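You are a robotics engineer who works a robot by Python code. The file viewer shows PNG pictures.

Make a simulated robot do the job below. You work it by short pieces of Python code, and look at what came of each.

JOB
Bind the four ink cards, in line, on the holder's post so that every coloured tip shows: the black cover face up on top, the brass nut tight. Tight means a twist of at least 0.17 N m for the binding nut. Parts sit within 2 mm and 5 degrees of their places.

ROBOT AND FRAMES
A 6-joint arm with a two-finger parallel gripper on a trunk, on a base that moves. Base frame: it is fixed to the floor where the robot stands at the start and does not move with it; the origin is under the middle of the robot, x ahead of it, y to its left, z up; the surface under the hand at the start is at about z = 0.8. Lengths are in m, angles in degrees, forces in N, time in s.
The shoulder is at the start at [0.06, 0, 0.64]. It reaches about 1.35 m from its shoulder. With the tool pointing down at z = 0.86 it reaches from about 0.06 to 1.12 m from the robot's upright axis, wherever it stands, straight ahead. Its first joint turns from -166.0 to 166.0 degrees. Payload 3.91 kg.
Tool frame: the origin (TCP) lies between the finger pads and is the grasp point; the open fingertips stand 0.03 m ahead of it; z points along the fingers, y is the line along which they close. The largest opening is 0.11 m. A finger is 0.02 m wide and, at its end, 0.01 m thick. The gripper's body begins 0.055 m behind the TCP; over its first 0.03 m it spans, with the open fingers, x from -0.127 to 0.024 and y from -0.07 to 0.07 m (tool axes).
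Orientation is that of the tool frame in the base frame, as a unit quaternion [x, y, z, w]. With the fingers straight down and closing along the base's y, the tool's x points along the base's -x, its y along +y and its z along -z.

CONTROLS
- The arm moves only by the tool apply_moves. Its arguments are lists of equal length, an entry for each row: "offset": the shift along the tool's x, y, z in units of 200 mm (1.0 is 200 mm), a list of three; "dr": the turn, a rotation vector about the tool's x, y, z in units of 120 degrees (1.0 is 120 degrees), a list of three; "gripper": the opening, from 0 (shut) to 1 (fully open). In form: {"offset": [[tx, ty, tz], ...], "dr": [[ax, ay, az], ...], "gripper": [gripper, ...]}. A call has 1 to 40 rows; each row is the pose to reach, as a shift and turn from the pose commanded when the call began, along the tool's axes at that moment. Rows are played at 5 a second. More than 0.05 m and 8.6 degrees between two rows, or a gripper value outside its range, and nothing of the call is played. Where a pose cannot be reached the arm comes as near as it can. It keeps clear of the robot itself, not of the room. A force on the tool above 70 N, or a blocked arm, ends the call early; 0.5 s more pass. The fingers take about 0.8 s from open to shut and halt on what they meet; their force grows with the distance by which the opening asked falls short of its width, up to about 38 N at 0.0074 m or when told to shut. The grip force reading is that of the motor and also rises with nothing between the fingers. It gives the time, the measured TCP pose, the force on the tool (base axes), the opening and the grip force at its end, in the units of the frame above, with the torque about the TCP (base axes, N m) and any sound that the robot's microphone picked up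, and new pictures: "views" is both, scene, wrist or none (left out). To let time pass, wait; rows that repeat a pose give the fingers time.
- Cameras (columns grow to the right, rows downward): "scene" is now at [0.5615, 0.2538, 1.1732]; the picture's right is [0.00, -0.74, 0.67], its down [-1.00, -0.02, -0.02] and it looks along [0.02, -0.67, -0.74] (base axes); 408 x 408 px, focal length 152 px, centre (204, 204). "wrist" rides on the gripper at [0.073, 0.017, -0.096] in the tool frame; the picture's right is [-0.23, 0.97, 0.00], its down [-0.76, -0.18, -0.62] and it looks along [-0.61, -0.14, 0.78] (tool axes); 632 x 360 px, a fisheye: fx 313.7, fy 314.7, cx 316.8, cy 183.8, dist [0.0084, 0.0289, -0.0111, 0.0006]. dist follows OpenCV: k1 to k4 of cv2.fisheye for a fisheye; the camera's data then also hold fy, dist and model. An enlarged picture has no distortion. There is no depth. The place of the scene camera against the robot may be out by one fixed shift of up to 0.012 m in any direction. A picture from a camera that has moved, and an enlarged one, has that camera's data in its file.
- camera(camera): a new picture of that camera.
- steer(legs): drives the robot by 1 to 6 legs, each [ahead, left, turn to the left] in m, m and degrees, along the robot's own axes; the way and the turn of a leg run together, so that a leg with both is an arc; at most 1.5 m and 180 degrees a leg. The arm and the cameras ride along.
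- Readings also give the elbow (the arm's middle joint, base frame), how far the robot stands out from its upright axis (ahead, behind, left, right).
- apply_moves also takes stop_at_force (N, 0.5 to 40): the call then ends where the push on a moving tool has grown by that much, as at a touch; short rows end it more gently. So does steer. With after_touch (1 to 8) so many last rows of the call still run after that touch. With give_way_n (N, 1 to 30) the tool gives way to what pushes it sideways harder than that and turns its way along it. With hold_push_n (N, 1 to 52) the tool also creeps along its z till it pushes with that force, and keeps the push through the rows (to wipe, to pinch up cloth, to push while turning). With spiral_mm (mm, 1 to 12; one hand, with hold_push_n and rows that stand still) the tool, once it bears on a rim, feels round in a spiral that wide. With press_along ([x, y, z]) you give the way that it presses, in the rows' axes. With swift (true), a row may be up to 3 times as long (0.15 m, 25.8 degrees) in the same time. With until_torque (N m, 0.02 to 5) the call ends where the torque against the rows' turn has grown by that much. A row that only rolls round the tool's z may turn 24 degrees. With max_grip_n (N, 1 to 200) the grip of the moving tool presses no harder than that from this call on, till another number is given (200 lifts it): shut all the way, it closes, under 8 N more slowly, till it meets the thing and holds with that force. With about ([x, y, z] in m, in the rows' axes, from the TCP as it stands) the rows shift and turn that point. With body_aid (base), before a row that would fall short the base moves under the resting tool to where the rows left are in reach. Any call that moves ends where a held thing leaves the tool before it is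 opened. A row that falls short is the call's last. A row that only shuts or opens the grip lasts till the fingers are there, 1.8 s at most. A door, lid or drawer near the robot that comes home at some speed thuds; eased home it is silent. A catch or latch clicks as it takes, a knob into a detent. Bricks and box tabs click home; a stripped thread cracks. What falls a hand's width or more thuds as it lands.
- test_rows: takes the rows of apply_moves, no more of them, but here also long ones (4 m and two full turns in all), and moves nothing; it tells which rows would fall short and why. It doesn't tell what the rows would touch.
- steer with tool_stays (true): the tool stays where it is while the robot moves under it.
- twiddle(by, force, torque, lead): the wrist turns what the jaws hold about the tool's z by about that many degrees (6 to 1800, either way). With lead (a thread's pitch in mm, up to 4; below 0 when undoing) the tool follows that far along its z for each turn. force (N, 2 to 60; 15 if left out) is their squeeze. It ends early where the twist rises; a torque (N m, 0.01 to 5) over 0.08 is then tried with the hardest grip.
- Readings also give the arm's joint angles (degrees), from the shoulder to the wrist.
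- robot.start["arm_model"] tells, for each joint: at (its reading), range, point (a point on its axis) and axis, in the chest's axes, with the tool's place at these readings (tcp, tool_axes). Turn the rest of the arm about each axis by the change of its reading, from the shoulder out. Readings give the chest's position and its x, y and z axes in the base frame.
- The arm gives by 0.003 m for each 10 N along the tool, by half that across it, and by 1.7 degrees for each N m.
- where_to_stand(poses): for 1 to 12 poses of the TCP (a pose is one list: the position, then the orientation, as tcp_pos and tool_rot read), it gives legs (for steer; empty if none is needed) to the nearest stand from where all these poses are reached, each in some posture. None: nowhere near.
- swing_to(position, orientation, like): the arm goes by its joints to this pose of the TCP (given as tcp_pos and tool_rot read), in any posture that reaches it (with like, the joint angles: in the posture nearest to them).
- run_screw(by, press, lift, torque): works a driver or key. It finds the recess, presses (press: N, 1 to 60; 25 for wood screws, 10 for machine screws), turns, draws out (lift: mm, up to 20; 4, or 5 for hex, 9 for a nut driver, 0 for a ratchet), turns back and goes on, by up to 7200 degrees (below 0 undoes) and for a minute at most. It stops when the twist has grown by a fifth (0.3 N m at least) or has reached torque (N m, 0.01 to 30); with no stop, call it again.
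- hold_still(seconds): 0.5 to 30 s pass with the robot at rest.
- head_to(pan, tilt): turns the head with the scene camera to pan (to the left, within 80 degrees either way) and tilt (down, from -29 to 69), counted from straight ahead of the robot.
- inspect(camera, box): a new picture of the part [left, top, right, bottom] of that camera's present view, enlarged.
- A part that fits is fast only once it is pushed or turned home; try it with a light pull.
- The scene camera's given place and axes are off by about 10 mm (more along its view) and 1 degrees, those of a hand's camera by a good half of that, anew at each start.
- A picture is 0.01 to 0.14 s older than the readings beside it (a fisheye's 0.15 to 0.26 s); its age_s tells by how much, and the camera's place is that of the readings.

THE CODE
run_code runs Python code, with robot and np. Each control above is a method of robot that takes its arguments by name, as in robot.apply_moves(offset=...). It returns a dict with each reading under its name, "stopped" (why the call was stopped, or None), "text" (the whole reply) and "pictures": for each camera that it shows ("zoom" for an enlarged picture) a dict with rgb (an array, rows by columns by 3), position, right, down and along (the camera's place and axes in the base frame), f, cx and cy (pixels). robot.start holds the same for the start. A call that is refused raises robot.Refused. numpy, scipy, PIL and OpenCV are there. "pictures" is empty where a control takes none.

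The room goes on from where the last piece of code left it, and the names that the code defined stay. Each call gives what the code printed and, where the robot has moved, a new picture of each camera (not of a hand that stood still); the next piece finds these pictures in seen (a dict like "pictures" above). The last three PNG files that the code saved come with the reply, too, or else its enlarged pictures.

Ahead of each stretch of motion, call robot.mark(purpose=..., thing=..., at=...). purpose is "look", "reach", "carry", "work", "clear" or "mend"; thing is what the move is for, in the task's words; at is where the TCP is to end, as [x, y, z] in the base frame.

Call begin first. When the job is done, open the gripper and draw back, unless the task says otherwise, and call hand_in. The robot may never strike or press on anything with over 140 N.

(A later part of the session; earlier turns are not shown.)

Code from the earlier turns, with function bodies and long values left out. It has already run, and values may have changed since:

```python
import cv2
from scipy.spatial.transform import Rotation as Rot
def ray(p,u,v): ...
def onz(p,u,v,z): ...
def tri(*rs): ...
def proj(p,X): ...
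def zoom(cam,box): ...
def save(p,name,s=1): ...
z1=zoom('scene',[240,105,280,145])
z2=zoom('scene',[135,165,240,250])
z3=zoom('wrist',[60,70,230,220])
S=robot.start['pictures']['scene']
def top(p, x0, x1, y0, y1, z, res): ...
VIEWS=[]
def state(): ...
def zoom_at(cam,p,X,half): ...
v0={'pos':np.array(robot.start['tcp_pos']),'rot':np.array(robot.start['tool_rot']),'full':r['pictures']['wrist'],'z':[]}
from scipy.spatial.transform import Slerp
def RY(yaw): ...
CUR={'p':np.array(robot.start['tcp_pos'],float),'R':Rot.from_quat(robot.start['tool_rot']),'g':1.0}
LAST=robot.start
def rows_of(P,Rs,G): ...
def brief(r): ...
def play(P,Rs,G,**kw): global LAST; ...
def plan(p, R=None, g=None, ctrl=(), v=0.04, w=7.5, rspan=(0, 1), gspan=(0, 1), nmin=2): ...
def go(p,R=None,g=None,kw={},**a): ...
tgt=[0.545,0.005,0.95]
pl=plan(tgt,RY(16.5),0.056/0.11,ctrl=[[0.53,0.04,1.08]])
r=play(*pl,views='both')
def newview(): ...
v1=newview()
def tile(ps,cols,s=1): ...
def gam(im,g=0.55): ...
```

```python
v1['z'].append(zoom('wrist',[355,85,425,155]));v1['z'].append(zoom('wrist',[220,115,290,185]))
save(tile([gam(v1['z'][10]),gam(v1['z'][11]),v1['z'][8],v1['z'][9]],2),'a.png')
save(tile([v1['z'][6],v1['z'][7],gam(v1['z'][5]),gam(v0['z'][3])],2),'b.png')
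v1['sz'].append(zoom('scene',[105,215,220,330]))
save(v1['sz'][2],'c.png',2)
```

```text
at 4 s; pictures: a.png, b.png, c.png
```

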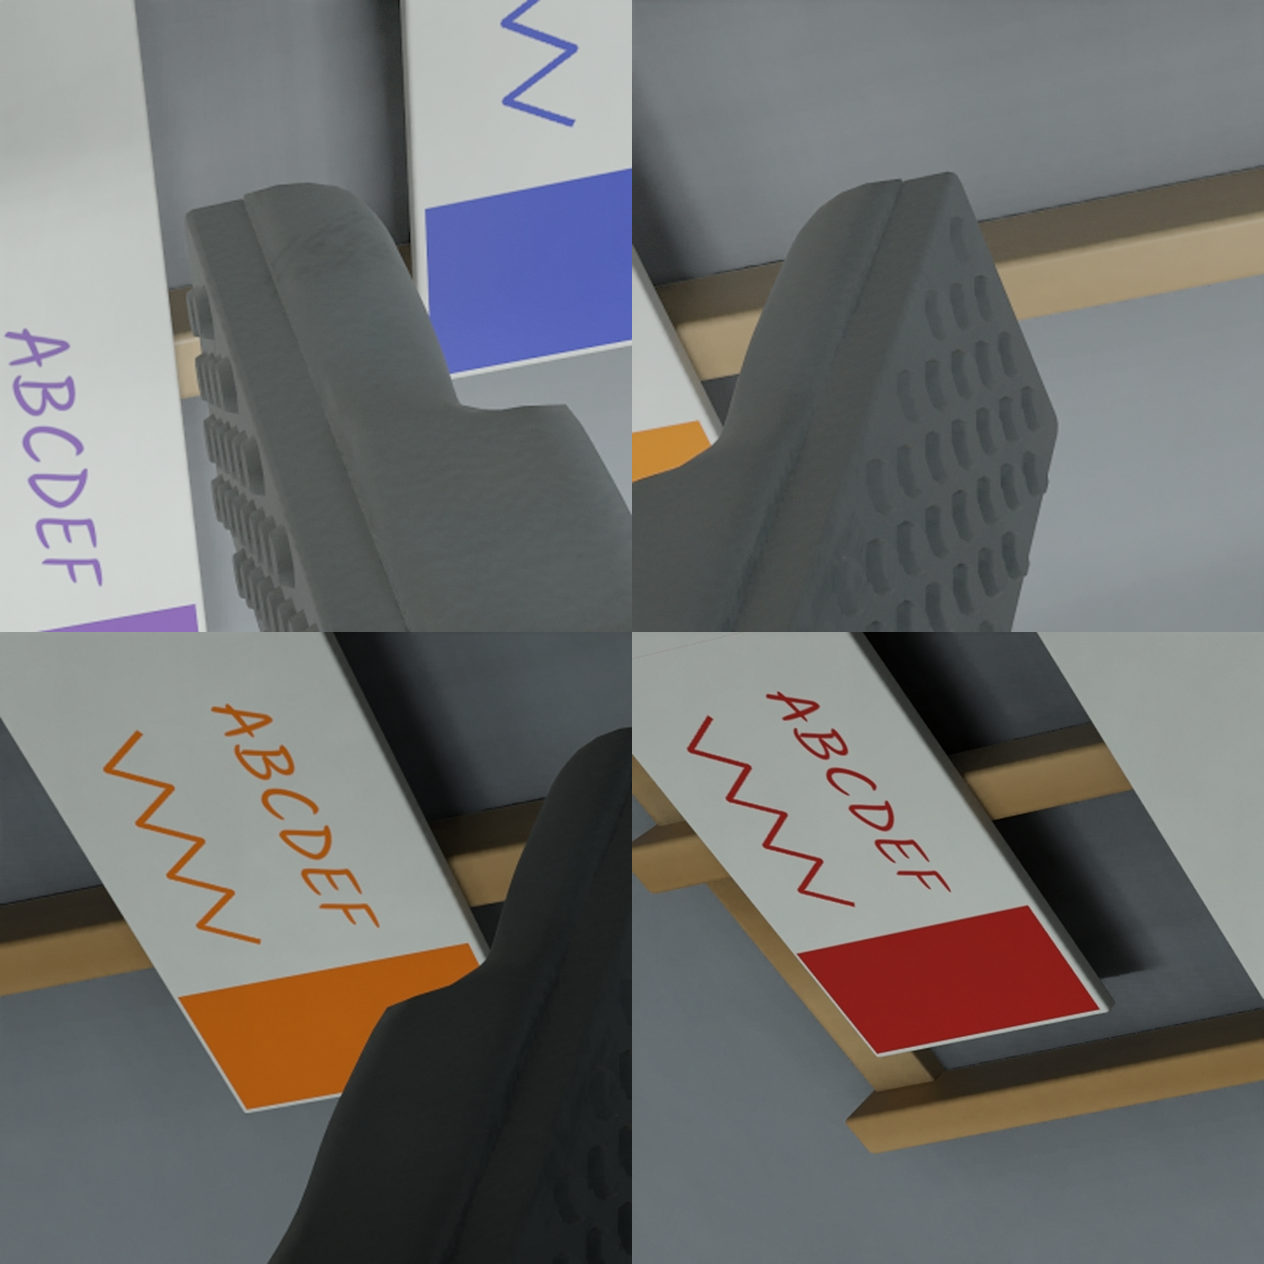

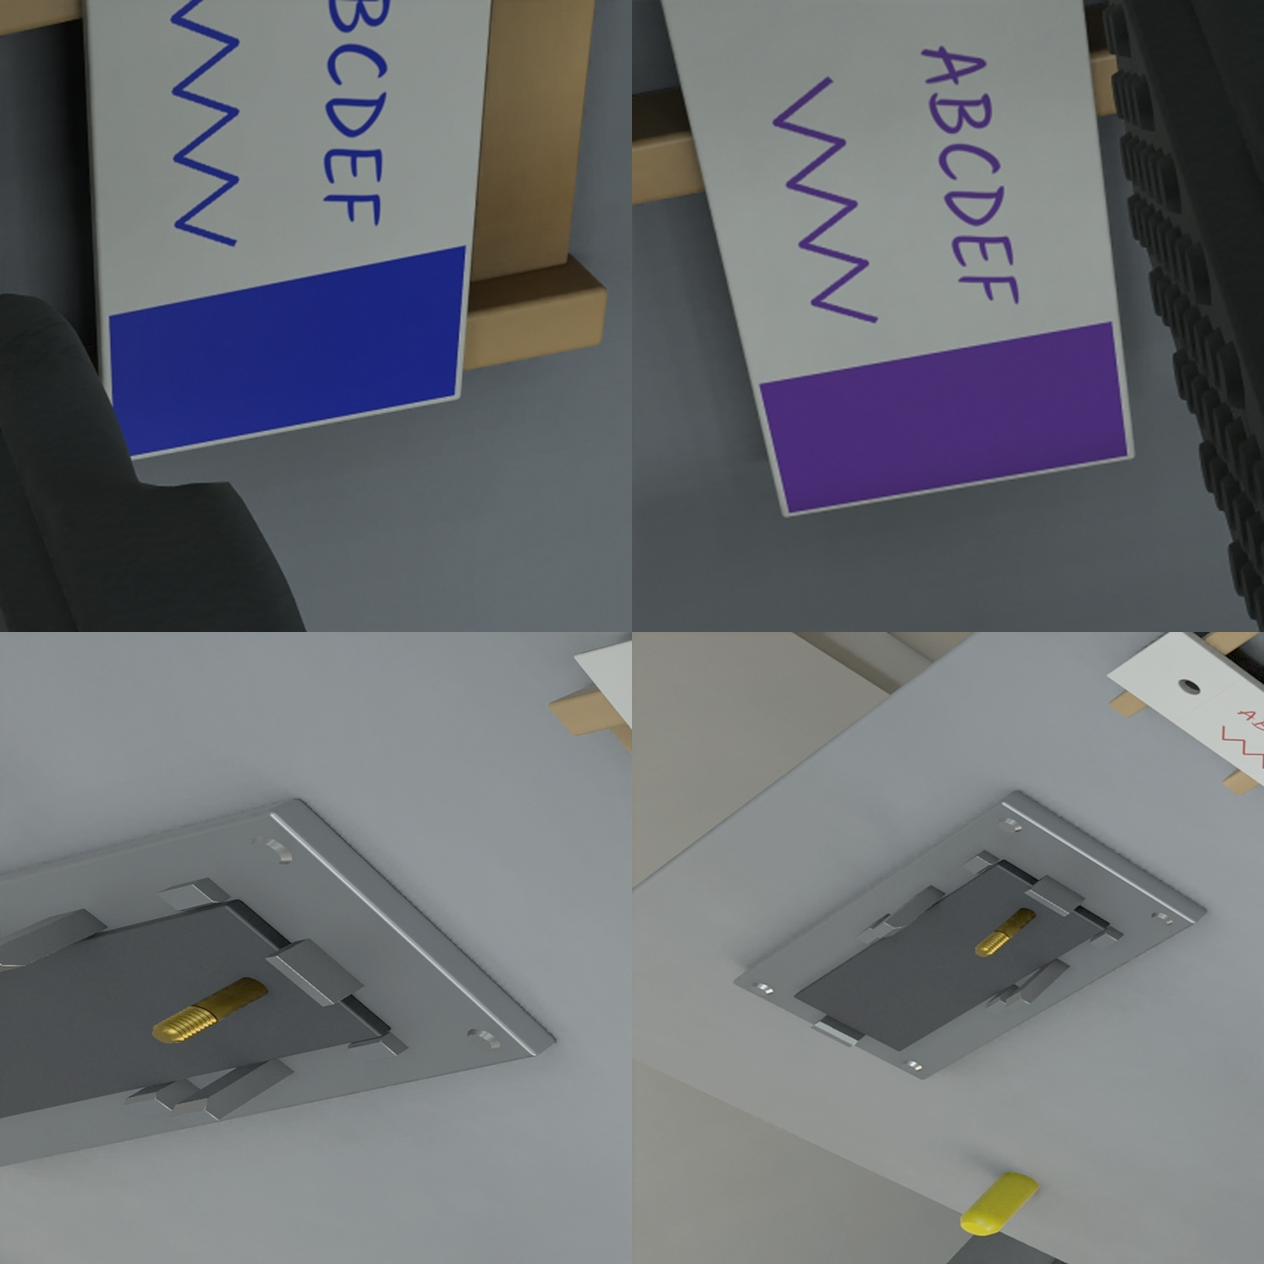

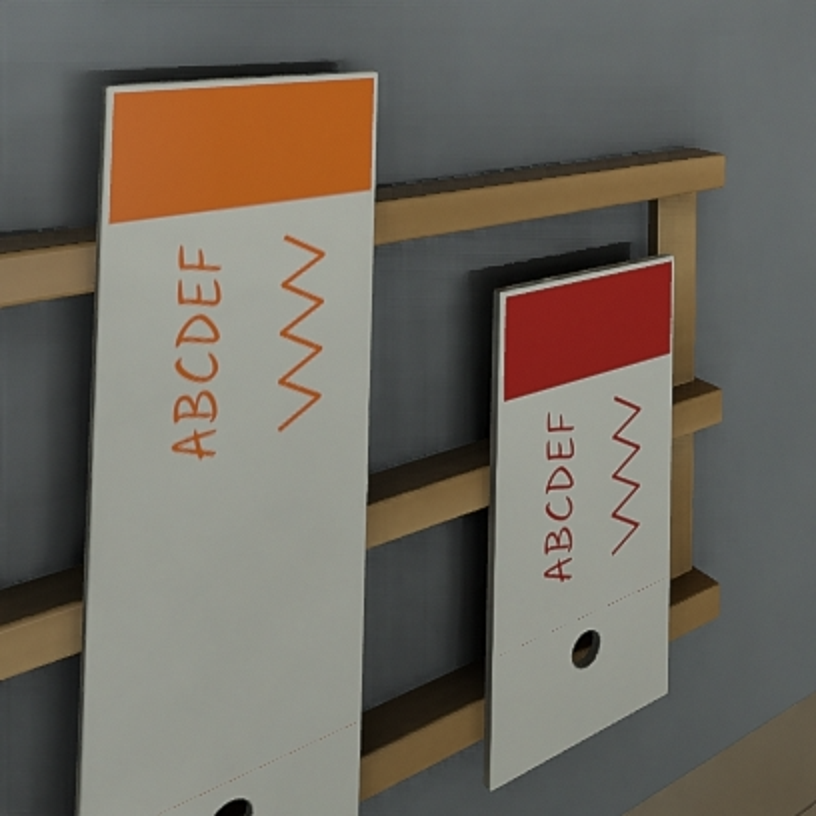

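```python
from scipy.optimize import least_squares
OBS=[]  # view index, camera, picture, name, u, v
def add(vi,cam,p,d,ox=0,oy=0,s=1):
    for n,(u,v) in d.items(): OBS.append((vi,cam,p,n,(u-ox+.5)/s-.5,(v-oy+.5)/s-.5))
add(0,'w',v0['z'][0],dict(b_h=(236,243),b_cR=(93,219),b_iL=(573,494),b_iR=(433,572)))
add(0,'w',v0['z'][7],dict(b_oL=(418,159)))
add(0,'w',v0['z'][1],dict(p_h=(355.5,268),p_cR=(233,248),k_h=(149,371),k_cR=(30,353)))
add(0,'w',v0['z'][2],dict(o_h=(908.5,206),r_h=(782.5,288),r_cR=(694,276),o_cR=(817,192),r_iL=(969,376),r_iR=(896,418),r_oL=(1018,412),r_oR=(947,454),o_iL=(1203,387),o_iR=(1127,429),o_oL=(1248,423),o_oR=(1173,464)),632)
add(1,'w',v1['z'][0],dict(b_h=(322.5,110)))
add(1,'w',v1['z'][1],dict(p_h=(960,201),p_cR=(712,60)),632)
add(1,'w',v1['z'][2],dict(k_h=(322,926),k_cR=(77,800)),0,632)
add(1,'w',v1['z'][3],dict(o_h=(967.5,919),o_cR=(743,820)),632,632)
add(1,'w',v1['z'][4],dict(r_h=(910,915),r_cR=(716,837)),632,632)
add(1,'w',v1['z'][8],dict(o_iL=(468,943),o_iR=(179,997),o_oR=(247,1109)),0,632)
add(1,'w',v1['z'][9],dict(r_iL=(1028,905),r_iR=(797,954),r_oL=(1099,1008),r_oR=(878,1053)),632,632)
add(1,'w',v1['z'][6],dict(b_iL=(466,245),b_iR=(109,316),b_oL=(455,395)))
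add(1,'w',v1['z'][7],dict(p_iL=(1112,322),p_iR=(760,384),p_oL=(1127,455),p_oR=(789,513)),632)
add(1,'s',v1['sz'][2],dict(o_oL=(114,93),o_oR=(374,78),o_iL=(110,223),o_iR=(370,190),r_oL=(507,297),r_oR=(671,262),r_iL=(505,402),r_iR=(669,353),r_h=(586,649),r_cR=(667,693)),s=2)
add(0,'s',z2,dict(b_h=(238,600),p_h=(403,531),k_h=(540,489),o_h=(650,429),r_h=(744,390),b_oL=(106,333),b_iL=(122,394),b_iR=(238,364),p_oL=(268,165),p_oR=(367,151),p_iL=(282,221),p_iR=(378,204),o_oL=(568,172),o_oR=(632,161),o_iL=(577,219),o_iR=(640,206),r_oL=(692,246),r_oR=(746,234),r_iL=(698,288),r_iR=(751,273)),s=2)
add(0,'w',v0['z'][3],dict(H_tip=(349,951),H_nR=(162,996),H_fR=(265,1051)),0,632)
add(1,'w',v1['z'][5],dict(H_tip=(161,1034)),0,632)
add(1,'s',v1['sz'][0],dict(H_tip=(456,456),H_nR=(702,387),H_fR=(699,181)),s=2)
add(0,'s',z1,dict(N_top=(371,366),L_c=(245,718)),s=2)
add(1,'s',v1['sz'][1],dict(N_top=(444,224),L_c=(259.5,527)),s=2)
# finger pad corners: view, picture, sign x, sign y, u, v
FOBS=[(0,v0['z'][6],1,1,125,190),(0,v0['z'][6],-1,1,122,462),(0,v0['z'][7],1,-1,372,148),(0,v0['z'][7],-1,-1,500,392),(1,v1['z'][10],1,1,185,211),(1,v1['z'][11],1,-1,957-632,170),(1,v1['z'][11],-1,-1,1060-632,422)]
def axes(p):
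    M=np.array([p['right'],p['down'],p['along']],float).T
    U,_,Vt=np.linalg.svd(M);return U@Vt
CAL={'w':np.zeros(6),'s':np.zeros(6)}
def cor(p,cam='w',c=None,dv=None):
    c=CAL[cam] if c is None else c
    M=axes(p);pos=np.array(p['position'])+M@c[3:];M=M@Rot.from_rotvec(c[:3]).as_matrix()
    if dv is not None: M=Rot.from_rotvec(dv[:3]).as_matrix()@M;pos=pos+dv[3:]
    q=dict(p);q.update(position=pos,right=M[:,0],down=M[:,1],along=M[:,2]);return q
# the nominal wrist camera in the tool frame (the camera's axes are given with more digits than tool_rot)
def nominal():
    global RTC,PTC
    RTC=Rot.concatenate([Rot.from_quat(v['rot']).inv()*Rot.from_matrix(axes(v['full'])) for v in VIEWS]).mean()
    PTC=np.mean([Rot.from_quat(v['rot']).inv().apply(v['full']['position']-v['pos']) for v in VIEWS],0)
nominal();print(PTC,[Rot.from_quat(v['rot']).inv().apply(v['full']['position']-v['pos']) for v in VIEWS])
def toolR(v): return Rot.from_matrix(axes(v['full']))*RTC.inv()
def BA(verbose=True,extra=None):
    global PTS,DV
    names=sorted({o[3] for o in OBS});names=[n for n in names if sum(o[3]==n for o in OBS)>1]
    obs=[o for o in OBS if o[3] in names]
    X0=np.array([tri(*[ray(cor(o[2],o[1]),o[4],o[5]) for o in obs if o[3]==n])[0] for n in names])
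    vis=sorted({o[0] for o in obs});nv=len(vis);idx={n:i for i,n in enumerate(names)}
    groups={}
    for o in obs: groups.setdefault(id(o[2]),[]).append(o)
    def f(x,det=False):
        c={'w':x[:6],'s':x[6:12]};zc,fa,fb,fy=x[12:16];dv=x[16:16+6*nv].reshape(nv,6);X=x[16+6*nv:].reshape(-1,3);res=[];D=[]
        for g in groups.values():
            vi,cam,p=g[0][:3];q=cor(p,c=c[cam],dv=dv[vis.index(vi)])
            e=(proj(q,X[[idx[o[3]] for o in g]])-np.array([o[4:6] for o in g]))
            sg=np.array([3. if o[3][0] in 'HN' or '_c' in o[3] else 1.3 for o in g])[:,None]*(0.6 if cam=='s' else 1)
            res+=list((e/sg).ravel());D+=[(vi,cam,o[3],k.round(1)) for o,k in zip(g,e) if np.abs(k).max()>2.5]
        for vi,p,sx,sy,u,v in FOBS:
            V=VIEWS[vi];P=V['pos']+toolR(V).apply([sx*fa,sy*(V['w']/2+fy),fb]);e=proj(cor(p,c=c['w']),P)[0]-[u,v];res+=list(e/6);D.append(('f',e.round(1)))
        res+=[(X[i,2]-zc)/0.0002 for n,i in idx.items() if n[0] in 'bpor' and n[1]=='_']
        res+=list(x[:3]/0.008)+list(x[3:6]/0.005)+list(x[6:9]/0.015)+list(x[9:12]/0.01)+[(fa-0.01)/0.001,(fb-0.03)/0.001,fy/0.001]
        res+=list((dv[:,:3]/0.0007).ravel())+list((dv[:,3:]/0.0002).ravel())
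        if extra: res+=extra({n:X[i] for n,i in idx.items()})
        return D if det else np.array(res)
    s=least_squares(f,np.r_[CAL['w'],CAL['s'],0.812,0.01,0.03,0,np.zeros(6*nv),X0.ravel()],x_scale=0.001,loss='soft_l1',f_scale=2)
    x=s.x;CAL['w']=x[:6];CAL['s']=x[6:12];PTS=dict(zip(names,x[16+6*nv:].reshape(-1,3)));DV=dict(zip(vis,x[16:16+6*nv].reshape(nv,6)))
    sd=np.sqrt(np.diag(np.linalg.inv(s.jac.T@s.jac)))
    print('cost',s.cost,len(s.fun),'\nw',x[:6],'+-',sd[:6],'\ns',x[6:12],'+-',sd[6:12],'\nzc,fa,fb,fy',x[12:16],sd[12:16]);print(DV);print(f(x,True))
    if verbose:
        for n in names: print(n,PTS[n])
BA()
```

```text
[ 0.0712  0.0164 -0.0964] [array([ 0.0714,  0.0165, -0.0961]), array([ 0.071 ,  0.0163, -0.0967])]
Traceback (most recent call last):
  File "code10", line 72, in <module>
    BA()
    ~~^^
  File "code10", line 66, in BA
    s=least_squares(f,np.r_[CAL['w'],CAL['s'],0.812,0.01,0.03,0,np.zeros(6*nv),X0.ravel()],x_scale=0.001,loss='soft_l1',f_scale=2)
  File "code10", line 60, in f
    V=VIEWS[vi];P=V['pos']+toolR(V).apply([sx*fa,sy*(V['w']/2+fy),fb]);e=proj(cor(p,c=c['w']),P)[0]-[u,v];res+=list(e/6);D.append(('f',e.round(1)))
                                                     ~^^^^^
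KeyError: 'w'
at 4 s; pictures: none, as the robot has not moved
```

```python
v0['w']=0.1098
BA()
```

```text
cost 21.508695962204207 231 
w [ 0.002  -0.0116 -0.0038  0.0011  0.0011 -0.0001] +- [0.0021 0.0013 0.0017 0.0002 0.0007 0.0015] 
s [ 0.0007 -0.005  -0.0074 -0.0047  0.0041 -0.0129] +- [0.0014 0.0016 0.0028 0.0011 0.0007 0.0013] 
zc,fa,fb,fy [0.8149 0.0095 0.0301 0.0004] [0.0015 0.0002 0.001  0.0004]
{0: array([-0.0007, -0.0004,  0.0005,  0.0001, -0.0001,  0.0002]), 1: array([ 0.0004,  0.0006, -0.0003, -0.0001,  0.0001, -0.0002])}
[('f', array([-0.3,  6.2])), ('f', array([0.2, 6.3])), ('f', array([-4.2,  3.6])), ('f', array([-2.1, -1.3])), ('f', array([ 0.8, -4.2])), ('f', array([ 2.5, -5.4])), ('f', array([ 2.1, -4.9]))]
H_fR [ 0.7168 -0.5043  0.8109]
H_nR [ 0.6742 -0.5114  0.8131]
H_tip [ 0.6533 -0.3618  0.8351]
L_c [ 0.8594 -0.3377  0.8194]
N_top [ 0.966  -0.405   0.8121]
b_h [0.4919 0.0751 0.8148]
b_iL [0.5605 0.1161 0.8149]
b_iR [0.5718 0.0757 0.8149]
b_oL [0.5796 0.1215 0.8149]
k_cR [ 0.5126 -0.0871  0.8145]
k_h [ 0.524  -0.0616  0.8142]
o_cR [ 0.5373 -0.1527  0.8149]
o_h [ 0.5484 -0.127   0.8149]
o_iL [ 0.6386 -0.0804  0.8149]
o_iR [ 0.6498 -0.1206  0.8149]
o_oL [ 0.6576 -0.0751  0.8149]
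o_oR [ 0.669  -0.1153  0.815 ]
p_cR [ 0.4995 -0.018   0.8149]
p_h [0.5106 0.0077 0.8148]
p_iL [0.6219 0.0606 0.8149]
p_iR [0.6331 0.0202 0.8149]
p_oL [0.6409 0.0659 0.8149]
p_oR [0.6523 0.0255 0.8149]
r_cR [ 0.5561 -0.2203  0.8149]
r_h [ 0.5674 -0.1946  0.8149]
r_iL [ 0.6149 -0.1599  0.8149]
r_iR [ 0.6262 -0.2002  0.815 ]
r_oL [ 0.6341 -0.1546  0.8149]
r_oR [ 0.6453 -0.1947  0.815 ]
at 4 s; pictures: none, as the robot has not moved
```

```python
def ang(d): return np.degrees(np.arctan2(d[1],d[0]))
for c in 'por':
    m=(PTS[c+'_oL']+PTS[c+'_oR'])/2;d=m-PTS[c+'_h'];print(c,ang(d),np.linalg.norm(d))
m=(PTS['b_iL']+PTS['b_iR'])/2;d=m-PTS['b_h'];print('b',ang(d),np.linalg.norm(d)+0.02)
def frame(yaw): a=np.radians(yaw);return np.array([np.cos(a),np.sin(a),0]),np.array([-np.sin(a),np.cos(a),0])
def loc(X,O,yaw): u,l=frame(yaw);d=X-O;return np.array([d@u*1000,d@l*1000,X[2]*1000]).round(1)
q=cor(v1['z'][1])
for n,(a,b) in dict(r1a=(700,153),r1b=(700,237),r1aL=(1200,29),r1bL=(1200,112),r2a=(750,582),r2aL=(1235,478),r2bL=(1240,541)).items(): print(n,loc(onz(q,a-632,b,0.8125),PTS['p_h'],15.5))
q=cor(v1['z'][7])
for n,(a,b) in dict(r3a=(660,140),r3b=(660,198)).items(): print(n,loc(onz(q,a-632,b,0.8125),PTS['p_h'],15.5))
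# holder
s1=cor(v1['sz'][0],'s');w1=cor(v1['z'][5]);O=PTS['H_tip'];HY=-74.5
for n,(a,b) in dict(postbase=((325,422),(378,535)),clipNL_top=((272,617),(265,415)),plateNL=((122,735),(408,272)),plateFL=((123,217),(800,634)),tableFL=((81,207),(833,610)),tableNL=((82,720),(446,250)),blackNL=((264,577),(338,406)),guideF_top_out=((500,244),(328,731)),guideF_base_out=((383,226),(441,659)),endstop_topN=((270,507),(414,484)),endstop_topF=((270,403),(501,557)),clipF_base=((249,259),(612,623)),clipF_top=((269,260),(594,634))).items():
    X,e=tri(ray(s1,a[0]/2,a[1]/2),ray(w1,b[0]/1.5,b[1]/1.5));print(n,loc(X,O,HY),round(e[0]*1000,1))
```

```text
p 15.591724692646263 0.14118687000743796
o 15.463985604587746 0.11920157147462826
r 15.429385173802988 0.07493262059111554
b 15.663738603871304 0.09719593319993111
r1a [ -9.5 -25.7 812.5]
r1b [ -2.  -27.8 812.5]
r1aL [ -9.3  26.1 812.5]
r1bL [ -2.2  25.3 812.5]
r2a [ 34.2 -31.9 812.5]
r2aL [ 34.5  25.  812.5]
r2bL [ 41.6  24.8 812.5]
r3a [ 88.3 -25.9 812.5]
r3b [ 95.6 -27.5 812.5]
postbase [ -1.9   0.8 814.2] 0.2
clipNL_top [-21.2 -25.2 819.3] 2.6
plateNL [-49.8 -38.8 808.3] 0.1
plateFL [-50.4  39.3 808.4] 0.2
tableFL [-50.3  39.5 800.3] 0.1
tableNL [-49.1 -39.4 800.6] 0.0
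blackNL [-17.1 -21.6 811.8] 0.4
guideF_top_out [ 25.3  29.4 830.5] 0.1
guideF_base_out [ 24.1  29.1 809.7] 0.1
endstop_topN [-23.9  -7.6 817.4] 0.1
endstop_topF [-23.9   8.5 817.2] 0.1
clipF_base [-17.7  28.8 809.5] 0.0
clipF_top [-16.5  29.  812.4] 0.0
at 4 s; pictures: none, as the robot has not moved
```

```python
def intool(V,X): return toolR(V).inv().apply(X-V['pos'])
def onplane(p,u,v,P0,n): o,d=ray(p,u,v);return o+d*((P0-o)@n)/(d@n)
Rt=toolR(v1);q=cor(v1['z'][11])
for a,b in [(957,170),(880,385),(800,600),(1060,422),(1012,630)]: print(intool(v1,onplane(q,a-632,b,v1['pos']+Rt.apply([0,-0.028,0]),Rt.apply([0,1,0]))))
u,l=frame(15.6);GP=PTS['p_h']+0.011*u;GP[2]=0.8405;print(GP)
robot.mark(purpose='reach',thing='purple ink card',at=GP.tolist())
r=go(GP+[0,0,0.016],RY(15.6),ctrl=[GP+[0,0,0.07]],v=0.025)
v2=newview()
def zat(V,X,half,cam='wrist'):
    p=zoom_at(cam,cor(V['full']) if cam=='wrist' else cor(V['scene'],'s'),X,half);V['z' if cam=='wrist' else 'sz'].append(p);return p
def mark(p,Xs,cam='w',g=1):
    im=gam(p,g).copy()
    for a,b in proj(cor(p,cam),np.array(Xs)):
        if abs(a)<3000 and abs(b)<3000: cv2.drawMarker(im,(int(round(a)),int(round(b))),(0,255,0),cv2.MARKER_CROSS,9,1)
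    return im
ps=[zat(v2,PTS['p_h'],55),zat(v2,(PTS['p_iL']+PTS['p_oR'])/2,45),zat(v2,(PTS['r_h']),45),zat(v2,PTS['b_h'],45)]
save(tile([mark(p,list(PTS.values())) for p in ps],2),'a.png')
```

```text
[ 0.0095 -0.028   0.0294]
[ 0.0098 -0.028   0.0057]
[ 0.0102 -0.028  -0.0128]
[-0.0095 -0.028   0.0294]
[-0.0095 -0.028   0.0082]
[0.5212 0.0107 0.8405]
t 6.1 pos [0.5212, 0.0083, 0.8566] ypr [15.63 -0.13  0.1 ] F [0.0, 0.4, -0.2] T [-0.01, 0.01, 0.01] w 0.0552 ff 0.0 stop None
Traceback (most recent call last):
  File "code13", line 17, in <module>
    ps=[zat(v2,PTS['p_h'],55),zat(v2,(PTS['p_iL']+PTS['p_oR'])/2,45),zat(v2,(PTS['r_h']),45),zat(v2,PTS['b_h'],45)]
                                                                     ~~~^^^^^^^^^^^^^^^^^^^^
  File "code13", line 11, in zat
    p=zoom_at(cam,cor(V['full']) if cam=='wrist' else cor(V['scene'],'s'),X,half);V['z' if cam=='wrist' else 'sz'].append(p);return p
  File "code5", line 11, in zoom_at
    u,v=proj(p,X)[0];return zoom(cam,[u-half,v-half,u+half,v+half])
                            ~~~~^^^^^^^^^^^^^^^^^^^^^^^^^^^^^^^^^^^
  File "code3", line 31, in zoom
    r=robot.inspect(camera=cam,box=[int(round(b)) for b in box]);return r['pictures']['zoom']
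Refused: -3 is not a number from 0 to 632
at 6 s; pictures: scene, wrist, 043_zoom.png, 044_zoom.png
```

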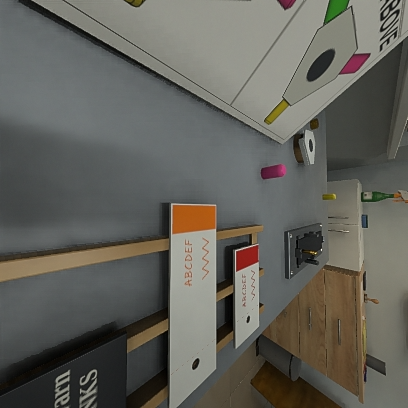

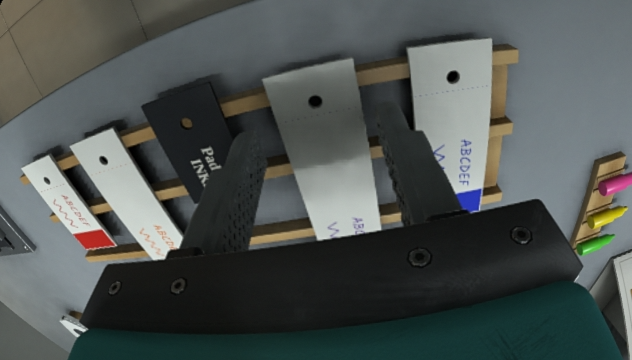

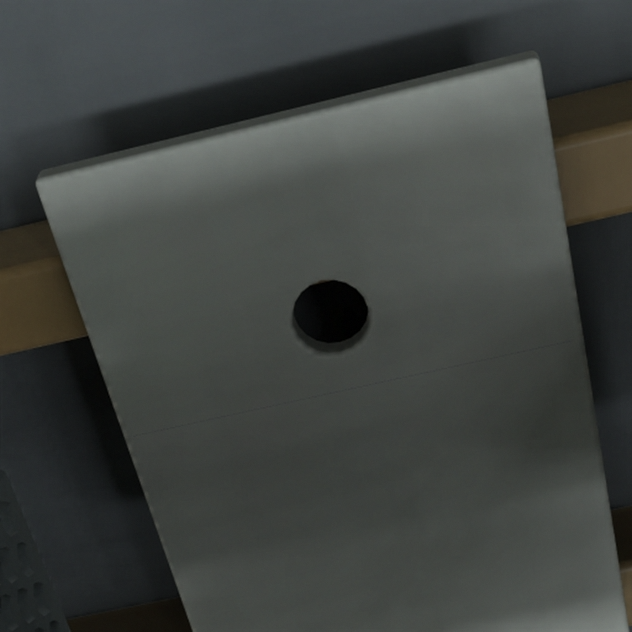

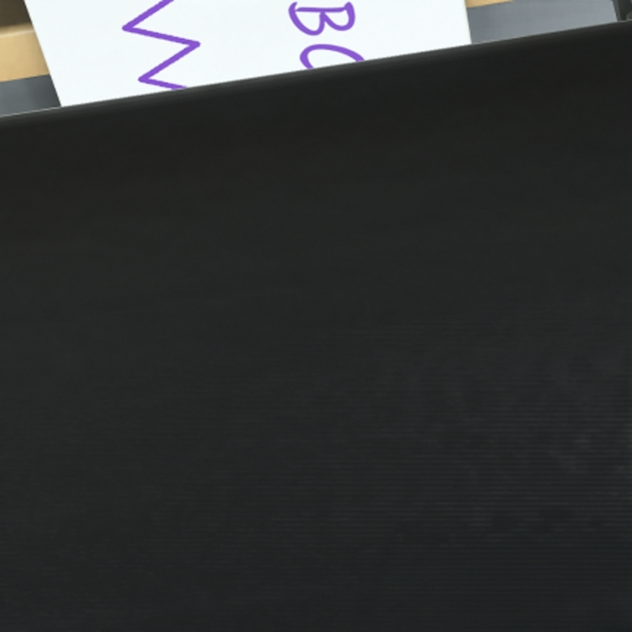

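```python
def zoom_at(cam,p,X,half):
    u,v=proj(p,X)[0];h,w=p['rgb'].shape[:2]
    u=np.clip(u,half,w-half);v=np.clip(v,half,h-half)
    return zoom(cam,[u-half,v-half,u+half,v+half])
ps=[zat(v2,(PTS['r_h']+PTS['o_h'])/2,52),zat(v2,PTS['b_h'],50),zat(v2,PTS['k_h'],48),zat(v2,(PTS['r_iL']+PTS['r_oR'])/2,40)]
save(tile([mark(p,list(PTS.values()),g=0.8) for p in ps],2),'a.png')
save(mark(v2['z'][0],list(PTS.values())),'b.png')
ps=[zat(v2,(PTS['o_iL']+PTS['r_oR'])/2+[-0.01,0,0],55,'scene'),zat(v2,PTS['H_tip']+[0,0,-0.015],32,'scene')]
save(tile([mark(p,list(PTS.values()),'s',g=0.8) for p in ps],2),'c.png',2)
```

```text
at 6 s; pictures: a.png, b.png, c.png
```

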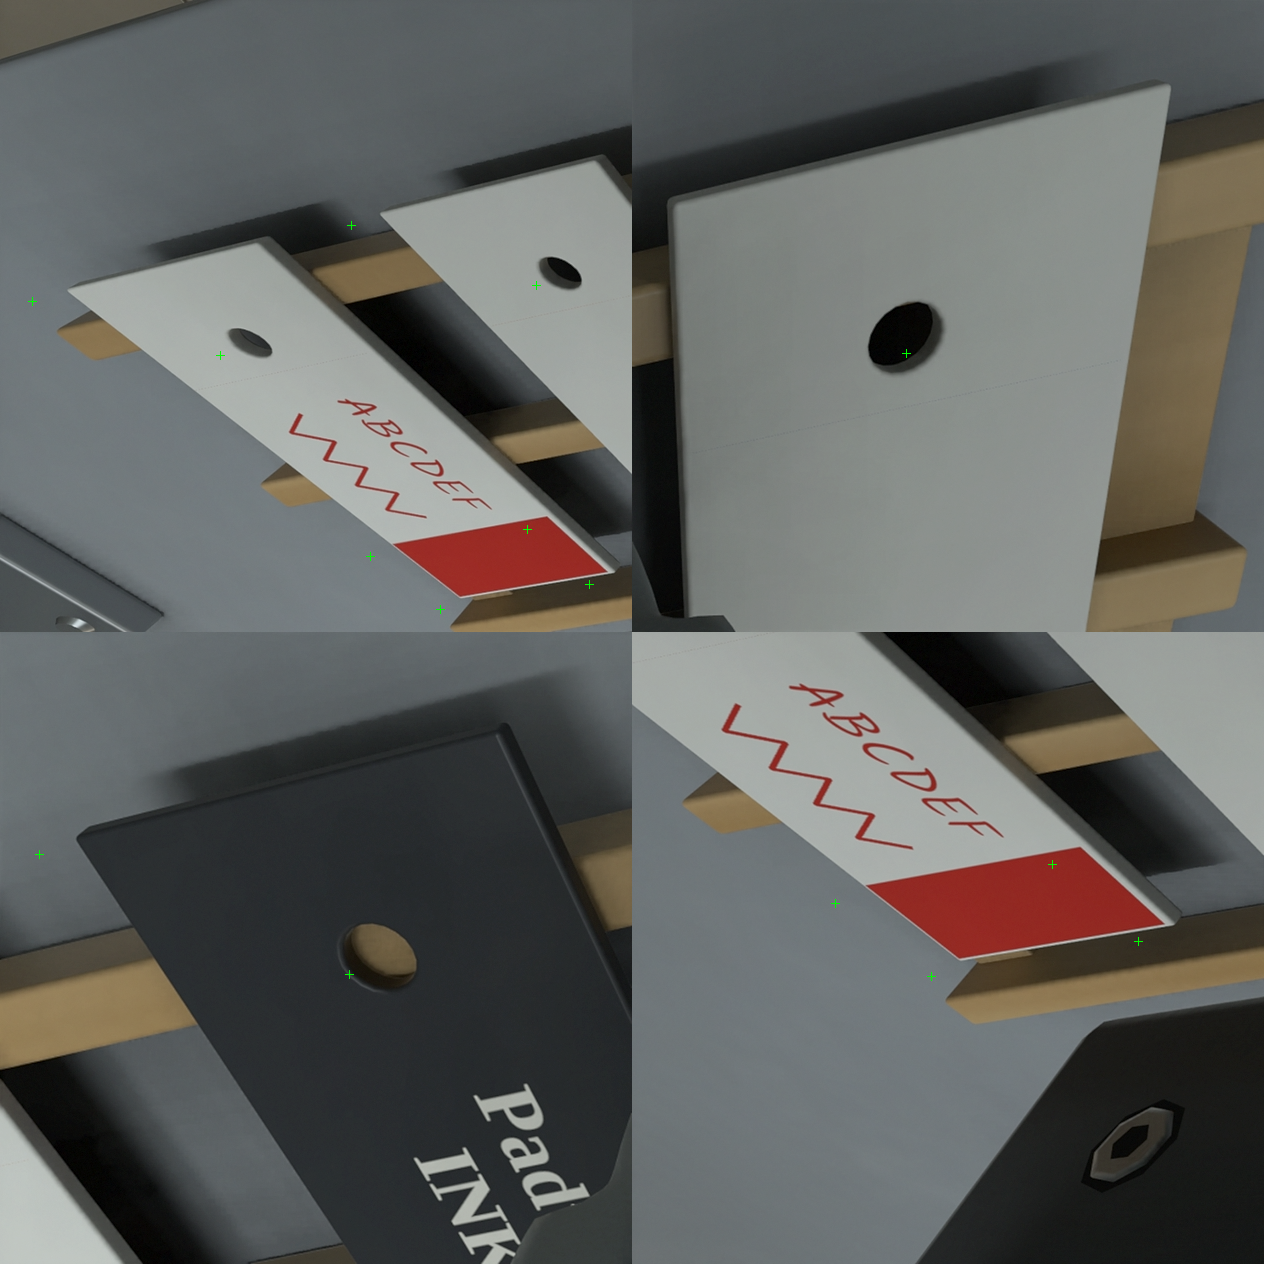

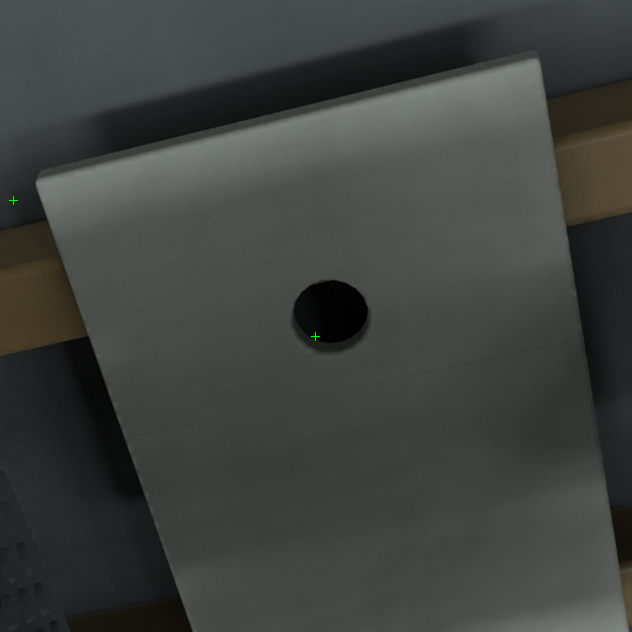

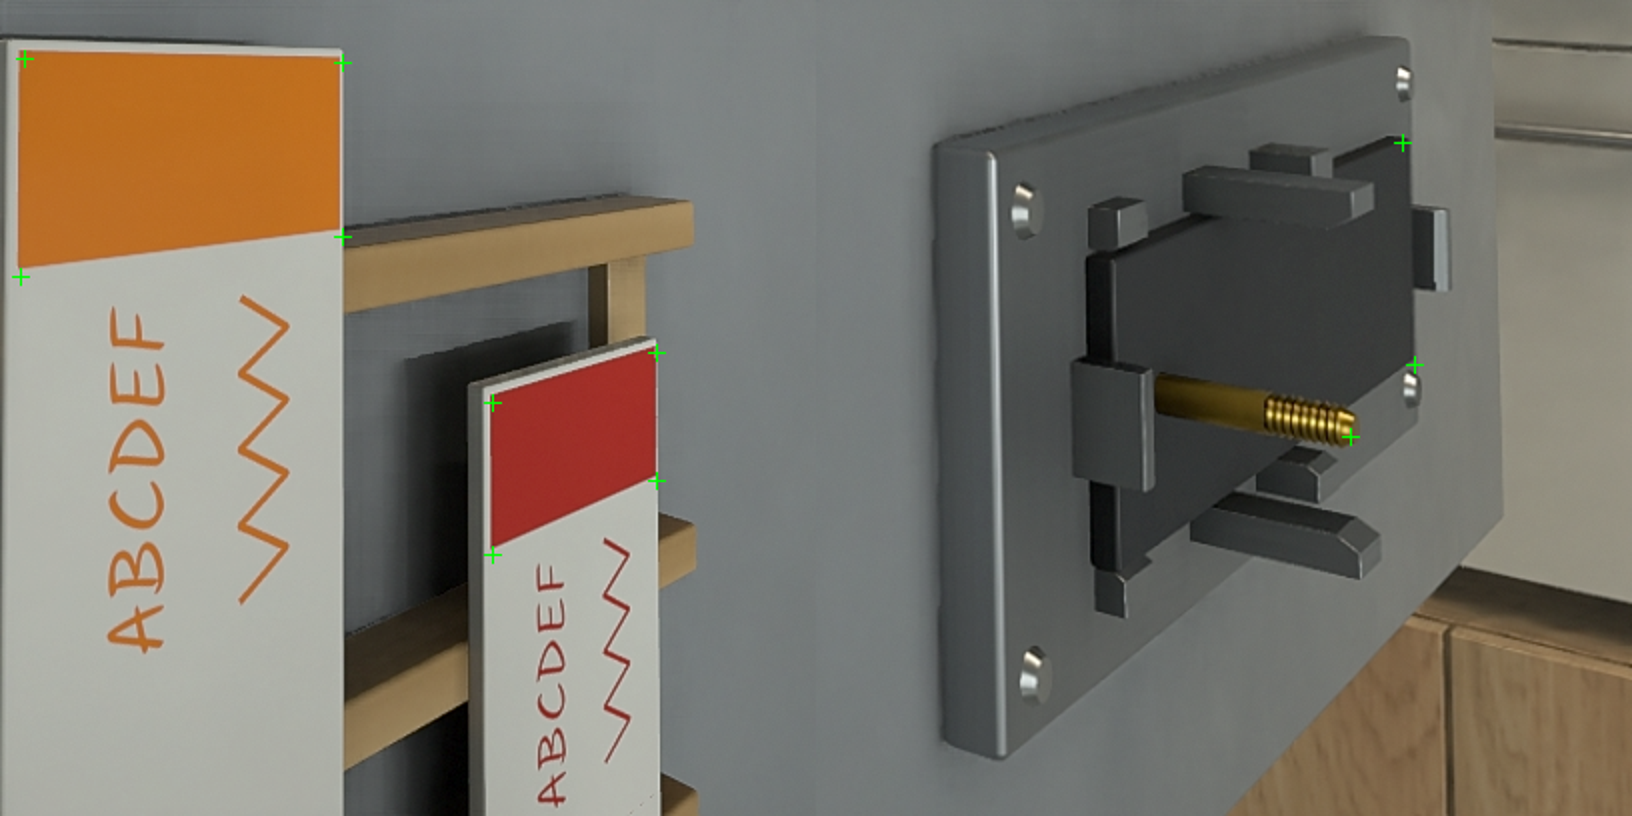

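```python
add(2,'w',v2['z'][0],dict(p_h=(331,316),p_cR=(36,181)))
add(2,'w',v2['z'][2],dict(r_h=(250,342.5),o_h=(560,273),r_cR=(67,290),o_cR=(380,214)))
add(2,'w',v2['z'][3],dict(b_h=(905.5,338),b_cR=(673,204)),632)
add(2,'w',v2['z'][4],dict(k_h=(378,957),k_cR=(76,838)),0,632)
add(2,'w',v2['z'][5],dict(r_iL=(1081,847),r_iR=(866,885),r_oL=(1165,923),r_oR=(961,958)),632,632)
add(2,'s',v2['sz'][0],dict(o_oL=(19,50),o_oR=(339,57),o_iL=(19,268),o_iR=(339,229),r_oL=(490,396),r_oR=(654,346),r_iL=(491,548),r_iR=(656,474)),s=2)
add(2,'s',v2['sz'][1],dict(H_tip=(1353,428),H_fR=(1410,135),H_nR=(1415,362)),816,s=2)
nominal();print([toolR(v).inv().apply(v['full']['position']-v['pos']) for v in VIEWS])
BA()
```

```text
[array([ 0.0713,  0.0164, -0.0962]), array([ 0.071 ,  0.0161, -0.0967]), array([ 0.071 ,  0.0188, -0.0957])]
cost 132.4385157768507 290 
w [ 0.0053 -0.0118 -0.0052  0.0011  0.0018 -0.0013] +- [0.0019 0.0014 0.0018 0.0003 0.0007 0.0016] 
s [ 0.0007  0.0016 -0.0131 -0.0077  0.0051 -0.0109] +- [0.0013 0.0014 0.0026 0.001  0.0007 0.0013] 
zc,fa,fb,fy [0.8142 0.0096 0.0301 0.0007] [0.0016 0.0002 0.001  0.0004]
{0: array([ 0.0004, -0.    ,  0.0008,  0.0001,  0.0001, -0.    ]), 1: array([ 0.0004,  0.0044,  0.0009,  0.0005,  0.0003, -0.0008]), 2: array([-0.0012, -0.0043, -0.0029, -0.0007, -0.0008,  0.0013])}
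[(1, 'w', 'b_h', array([-3.1,  2. ])), (1, 'w', 'o_cR', array([ 2.6, -0.6])), (0, 'w', 'H_tip', array([-0.7,  3.8])), (0, 'w', 'H_nR', array([1.8, 5.2])), (0, 'w', 'H_fR', array([4.3, 4.9])), (1, 'w', 'H_tip', array([1.8, 3.2])), (1, 's', 'H_tip', array([3. , 3.3])), (1, 's', 'H_nR', array([1.5, 4.4])), (1, 's', 'H_fR', array([3.1, 3.1])), (2, 'w', 'o_h', array([-2.9,  1. ])), (2, 'w', 'o_cR', array([-3.2,  1.2])), (2, 'w', 'b_h', array([ 2.9, -1. ])), (2, 'w', 'k_cR', array([-2.6, -0.5])), (2, 's', 'H_tip', array([-3.5, -0.3])), (2, 's', 'H_fR', array([-2.5, -0.3])), ('f', array([-1.8,  8.1])), ('f', array([-1.4,  8.5])), ('f', array([-2.2,  2.2])), ('f', array([-1. , -1.7])), ('f', array([ 4. , -3.7])), ('f', array([ 1.4, -5.4])), ('f', array([ 0.4, -4.1]))]
H_fR [ 0.7155 -0.494   0.8156]
H_nR [ 0.6734 -0.5044  0.8163]
H_tip [ 0.653 -0.36   0.836]
L_c [ 0.8631 -0.3434  0.8135]
N_top [ 0.9698 -0.4088  0.8074]
b_cR [0.4794 0.0491 0.8141]
b_h [0.4906 0.0751 0.8141]
b_iL [0.5592 0.1165 0.8142]
b_iR [0.5706 0.0761 0.8142]
b_oL [0.5783 0.1219 0.8142]
k_cR [ 0.5119 -0.0875  0.8132]
k_h [ 0.5231 -0.0617  0.8134]
o_cR [ 0.5365 -0.1531  0.8141]
o_h [ 0.5477 -0.1273  0.814 ]
o_iL [ 0.6378 -0.0804  0.8142]
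o_iR [ 0.6489 -0.1203  0.8142]
o_oL [ 0.6565 -0.0749  0.8142]
o_oR [ 0.6679 -0.1149  0.8143]
p_cR [ 0.4983 -0.018   0.8141]
p_h [0.5094 0.0078 0.8141]
p_iL [0.6205 0.0609 0.8142]
p_iR [0.6319 0.0206 0.8142]
p_oL [0.6395 0.0663 0.8142]
p_oR [0.651  0.0259 0.8142]
r_cR [ 0.5557 -0.2209  0.8141]
r_h [ 0.567  -0.1952  0.8138]
r_iL [ 0.6144 -0.1599  0.8141]
r_iR [ 0.6257 -0.2004  0.8142]
r_oL [ 0.6333 -0.1545  0.8141]
r_oR [ 0.6447 -0.1946  0.8143]
at 6 s; pictures: none, as the robot has not moved
```

```python
for V in (v1,v2):
    print('pos',V['pos'])
    for p in [V['full']]+V['z']: print(p['position'],p['right'],p['along'],p['age_s'])
    for p in [V['scene']]+V['sz']: print('s',p['position'],p['right'],p['along'],p['age_s'])
p=robot.camera(camera='wrist')['pictures']['wrist'];print(p['position'],p['right'],p['along'])
print(LAST['text'])
pz=zoom_at('wrist',cor(v2['full']),PTS['p_h'],55);print(pz['cx'],pz['cy'],pz['f'],v2['z'][0]['cx'],v2['z'][0]['cy'],v2['z'][0]['f'])
```

```text
pos [0.5449 0.0036 0.9498]
[ 0.4719 -0.0014  1.0462] [-0.06    0.9982  0.0039] [ 0.625   0.0407 -0.7795] 0.239
[ 0.4719 -0.0014  1.0462] [-0.06    0.9982  0.0039] [ 0.625   0.0407 -0.7795] 0.239
[ 0.4719 -0.0014  1.0462] [-0.06    0.9982  0.0039] [ 0.625   0.0407 -0.7795] 0.239
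[ 0.4719 -0.0014  1.0462] [-0.06    0.9982  0.0039] [ 0.625   0.0407 -0.7795] 0.239
[ 0.4719 -0.0014  1.0462] [-0.06    0.9982  0.0039] [ 0.625   0.0407 -0.7795] 0.239
[ 0.4719 -0.0014  1.0462] [-0.06    0.9982  0.0039] [ 0.625   0.0407 -0.7795] 0.239
[ 0.4719 -0.0014  1.0462] [-0.06    0.9982  0.0039] [ 0.625   0.0407 -0.7795] 0.239
[ 0.4719 -0.0014  1.0462] [-0.06    0.9982  0.0039] [ 0.625   0.0407 -0.7795] 0.239
[ 0.4719 -0.0014  1.0462] [-0.06    0.9982  0.0039] [ 0.625   0.0407 -0.7795] 0.239
[ 0.4719 -0.0014  1.0462] [-0.06    0.9982  0.0039] [ 0.625   0.0407 -0.7795] 0.239
[ 0.4719 -0.0014  1.0462] [-0.06    0.9982  0.0039] [ 0.625   0.0407 -0.7795] 0.239
[ 0.4719 -0.0014  1.0462] [-0.06    0.9982  0.0039] [ 0.625   0.0407 -0.7795] 0.239
[ 0.4719 -0.0014  1.0462] [-0.06    0.9982  0.0039] [ 0.625   0.0407 -0.7795] 0.239
s [ 0.6747 -0.0389  0.9927] [ 0.211  -0.7172  0.6642] [ 0.215  -0.6288 -0.7473] 0.046
s [ 0.6747 -0.0389  0.9927] [ 0.211  -0.7172  0.6642] [ 0.215  -0.6288 -0.7473] 0.046
s [ 0.6747 -0.0389  0.9927] [ 0.211  -0.7172  0.6642] [ 0.215  -0.6288 -0.7473] 0.046
s [ 0.6747 -0.0389  0.9927] [ 0.211  -0.7172  0.6642] [ 0.215  -0.6288 -0.7473] 0.046
pos [0.5212 0.0083 0.8566]
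[0.4478 0.0068 0.9523] [-0.0448  0.999   0.0064] [ 0.6222  0.0329 -0.7822] 0.242
[0.4478 0.0068 0.9523] [-0.0448  0.999   0.0064] [ 0.6222  0.0329 -0.7822] 0.242
[0.4478 0.0068 0.9523] [-0.0448  0.999   0.0064] [ 0.6222  0.0329 -0.7822] 0.242
[0.4478 0.0068 0.9523] [-0.0448  0.999   0.0064] [ 0.6222  0.0329 -0.7822] 0.242
[0.4478 0.0068 0.9523] [-0.0448  0.999   0.0064] [ 0.6222  0.0329 -0.7822] 0.242
[0.4478 0.0068 0.9523] [-0.0448  0.999   0.0064] [ 0.6222  0.0329 -0.7822] 0.242
[0.4478 0.0068 0.9523] [-0.0448  0.999   0.0064] [ 0.6222  0.0329 -0.7822] 0.242
s [ 0.65   -0.0354  0.8997] [ 0.2006 -0.7204  0.6639] [ 0.2018 -0.6327 -0.7476] 0.014
s [ 0.65   -0.0354  0.8997] [ 0.2006 -0.7204  0.6639] [ 0.2018 -0.6327 -0.7476] 0.014
s [ 0.65   -0.0354  0.8997] [ 0.2006 -0.7204  0.6639] [ 0.2018 -0.6327 -0.7476] 0.014
[0.4478 0.0068 0.9523] [-0.0448  0.999   0.0064] [ 0.6222  0.0329 -0.7822]
time: 6.1
tcp_pos: [0.5212, 0.0083, 0.8566]
tool_rot: [-0.136, 0.991, 0.001, 0.001]
contact_force: [0.0, 0.4, -0.2]
ft_torque: [-0.01, 0.01, 0.01]
gripper_width: 0.0552
finger_force: 0.0
joint angles: [-1.0, -10.7, 0.0, 123.3, 0.3, 67.3, -14.7]
elbow: [-0.0037, 0.0004, 1.2308]
joints allow a turn about the tool's z of: [180.0, -150.0]
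robot x, y, heading: [-0.0013, -0.0006, 0.0]
stands out: [0.667, 0.305, 0.305, 0.305]
chest position: [0.0616, -0.0002, 0.6388]
chest axes: [[1.0, 0.0, -0.0021], [0.0, 1.0, 0.0], [0.0021, 0.0, 1.0]]
head pan, tilt: [-41.8, -1.3]
337.9 767.7 1652.5 337.7 757.8 1658.3
at 6 s; pictures: 053_zoom.png
```

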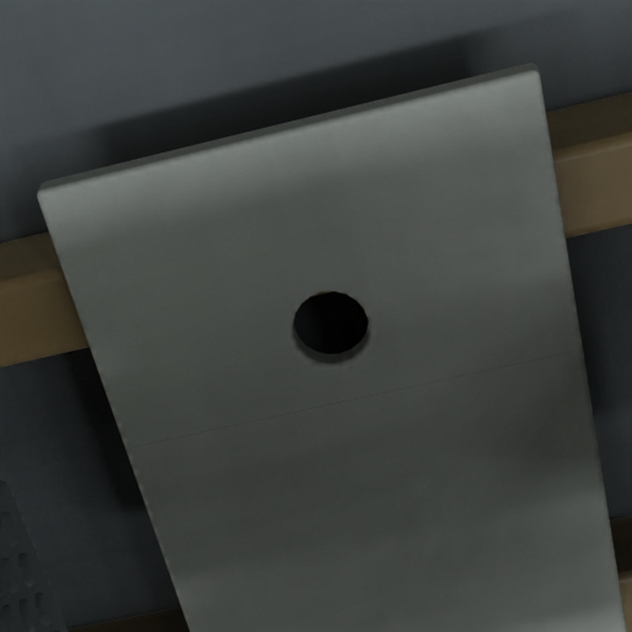

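```python
AM=robot.start['arm_model']
def fk(r):
    q=np.array(r['joint angles']);p=np.array(AM['tcp']);M=np.array(AM['tool_axes']).T
    for i in range(6,-1,-1):
        a=np.array(AM['axis'][i])
        if not a.any(): continue
        R=Rot.from_rotvec(a/np.linalg.norm(a)*np.radians(q[i]-AM['at'][i])).as_matrix();c=np.array(AM['point'][i])
        p=c+R@(p-c);M=R@M
    C=np.array(r['chest axes']).T
    return np.array(r['chest position'])+C@p,Rot.from_matrix(C@M)
def ypr(R): return (R*Rot.from_quat([0,1,0,0]).inv()).as_euler('ZYX',degrees=True).round(2)
v0['r']=robot.start;v2['r']=LAST
v1['r']={'joint angles':[-0.3,-10.5,0,113.2,0.3,77.0,-16.4],'chest position':[0.0617,-0.0002,0.6388],'chest axes':[[1.0,0.0,-0.0021],[0,1,0],[0.0021,0,1]]}
v0['cmd']=(v0['pos'],Rot.from_quat(v0['rot']));v1['cmd']=(np.array(tgt),RY(16.5));v2['cmd']=(CUR['p'].copy(),CUR['R'])
RSC=Rot.concatenate([Rot.from_quat(v['rot']).inv()*Rot.from_matrix(axes(v.get('scene',S))) for v in VIEWS]).mean();v0['scene']=S
for V in VIEWS:
    p,R=fk(V['r']);c,Rc=V['cmd']
    print('cmd',c,'meas-cmd',(V['pos']-c)*1000,'fk-cmd',((p-c)*1000).round(1),'wcam',Rc.inv().apply(V['full']['position']-c),'scam',Rc.inv().apply(V['scene']['position']-c))
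    print('   ',ypr(Rc),ypr(Rot.from_quat(V['rot'])),ypr(R),ypr(toolR(V)),ypr(Rot.from_matrix(axes(V['scene']))*RSC.inv()))
```

```text
cmd [0.4481 0.3323 1.1305] meas-cmd [0. 0. 0.] fk-cmd [-1.7 -1.7  1. ] wcam [ 0.0714  0.0165 -0.0961] scam [-0.1133 -0.0786 -0.0428]
    [-0.    0.11 -0.11] [-0.    0.11 -0.11] [ 0.   -0.08  0.06] [-0.02  0.05 -0.19] [ 0.04  0.04 -0.17]
cmd [0.545 0.005 0.95 ] meas-cmd [-0.1 -1.4 -0.2] fk-cmd [-2.1 -2.5  0.5] wcam [ 0.0719  0.0146 -0.0962] scam [-0.1119 -0.0789 -0.0427]
    [16.5  0.   0. ] [16.68 -0.24  0.08] [16.64 -0.38  0.25] [16.6  -0.26  0.03] [16.63 -0.24  0.11]
cmd [0.5212 0.0107 0.8565] meas-cmd [-0.0301 -2.3943  0.1   ] fk-cmd [-2.4 -2.7  1.4] wcam [ 0.0718  0.016  -0.0958] scam [-0.1116 -0.079  -0.0432]
    [15.6  0.   0. ] [15.63 -0.13  0.1 ] [15.59 -0.17  0.29] [15.73 -0.05  0.22] [15.64 -0.06  0.13]
at 6 s; pictures: none, as the robot has not moved
```

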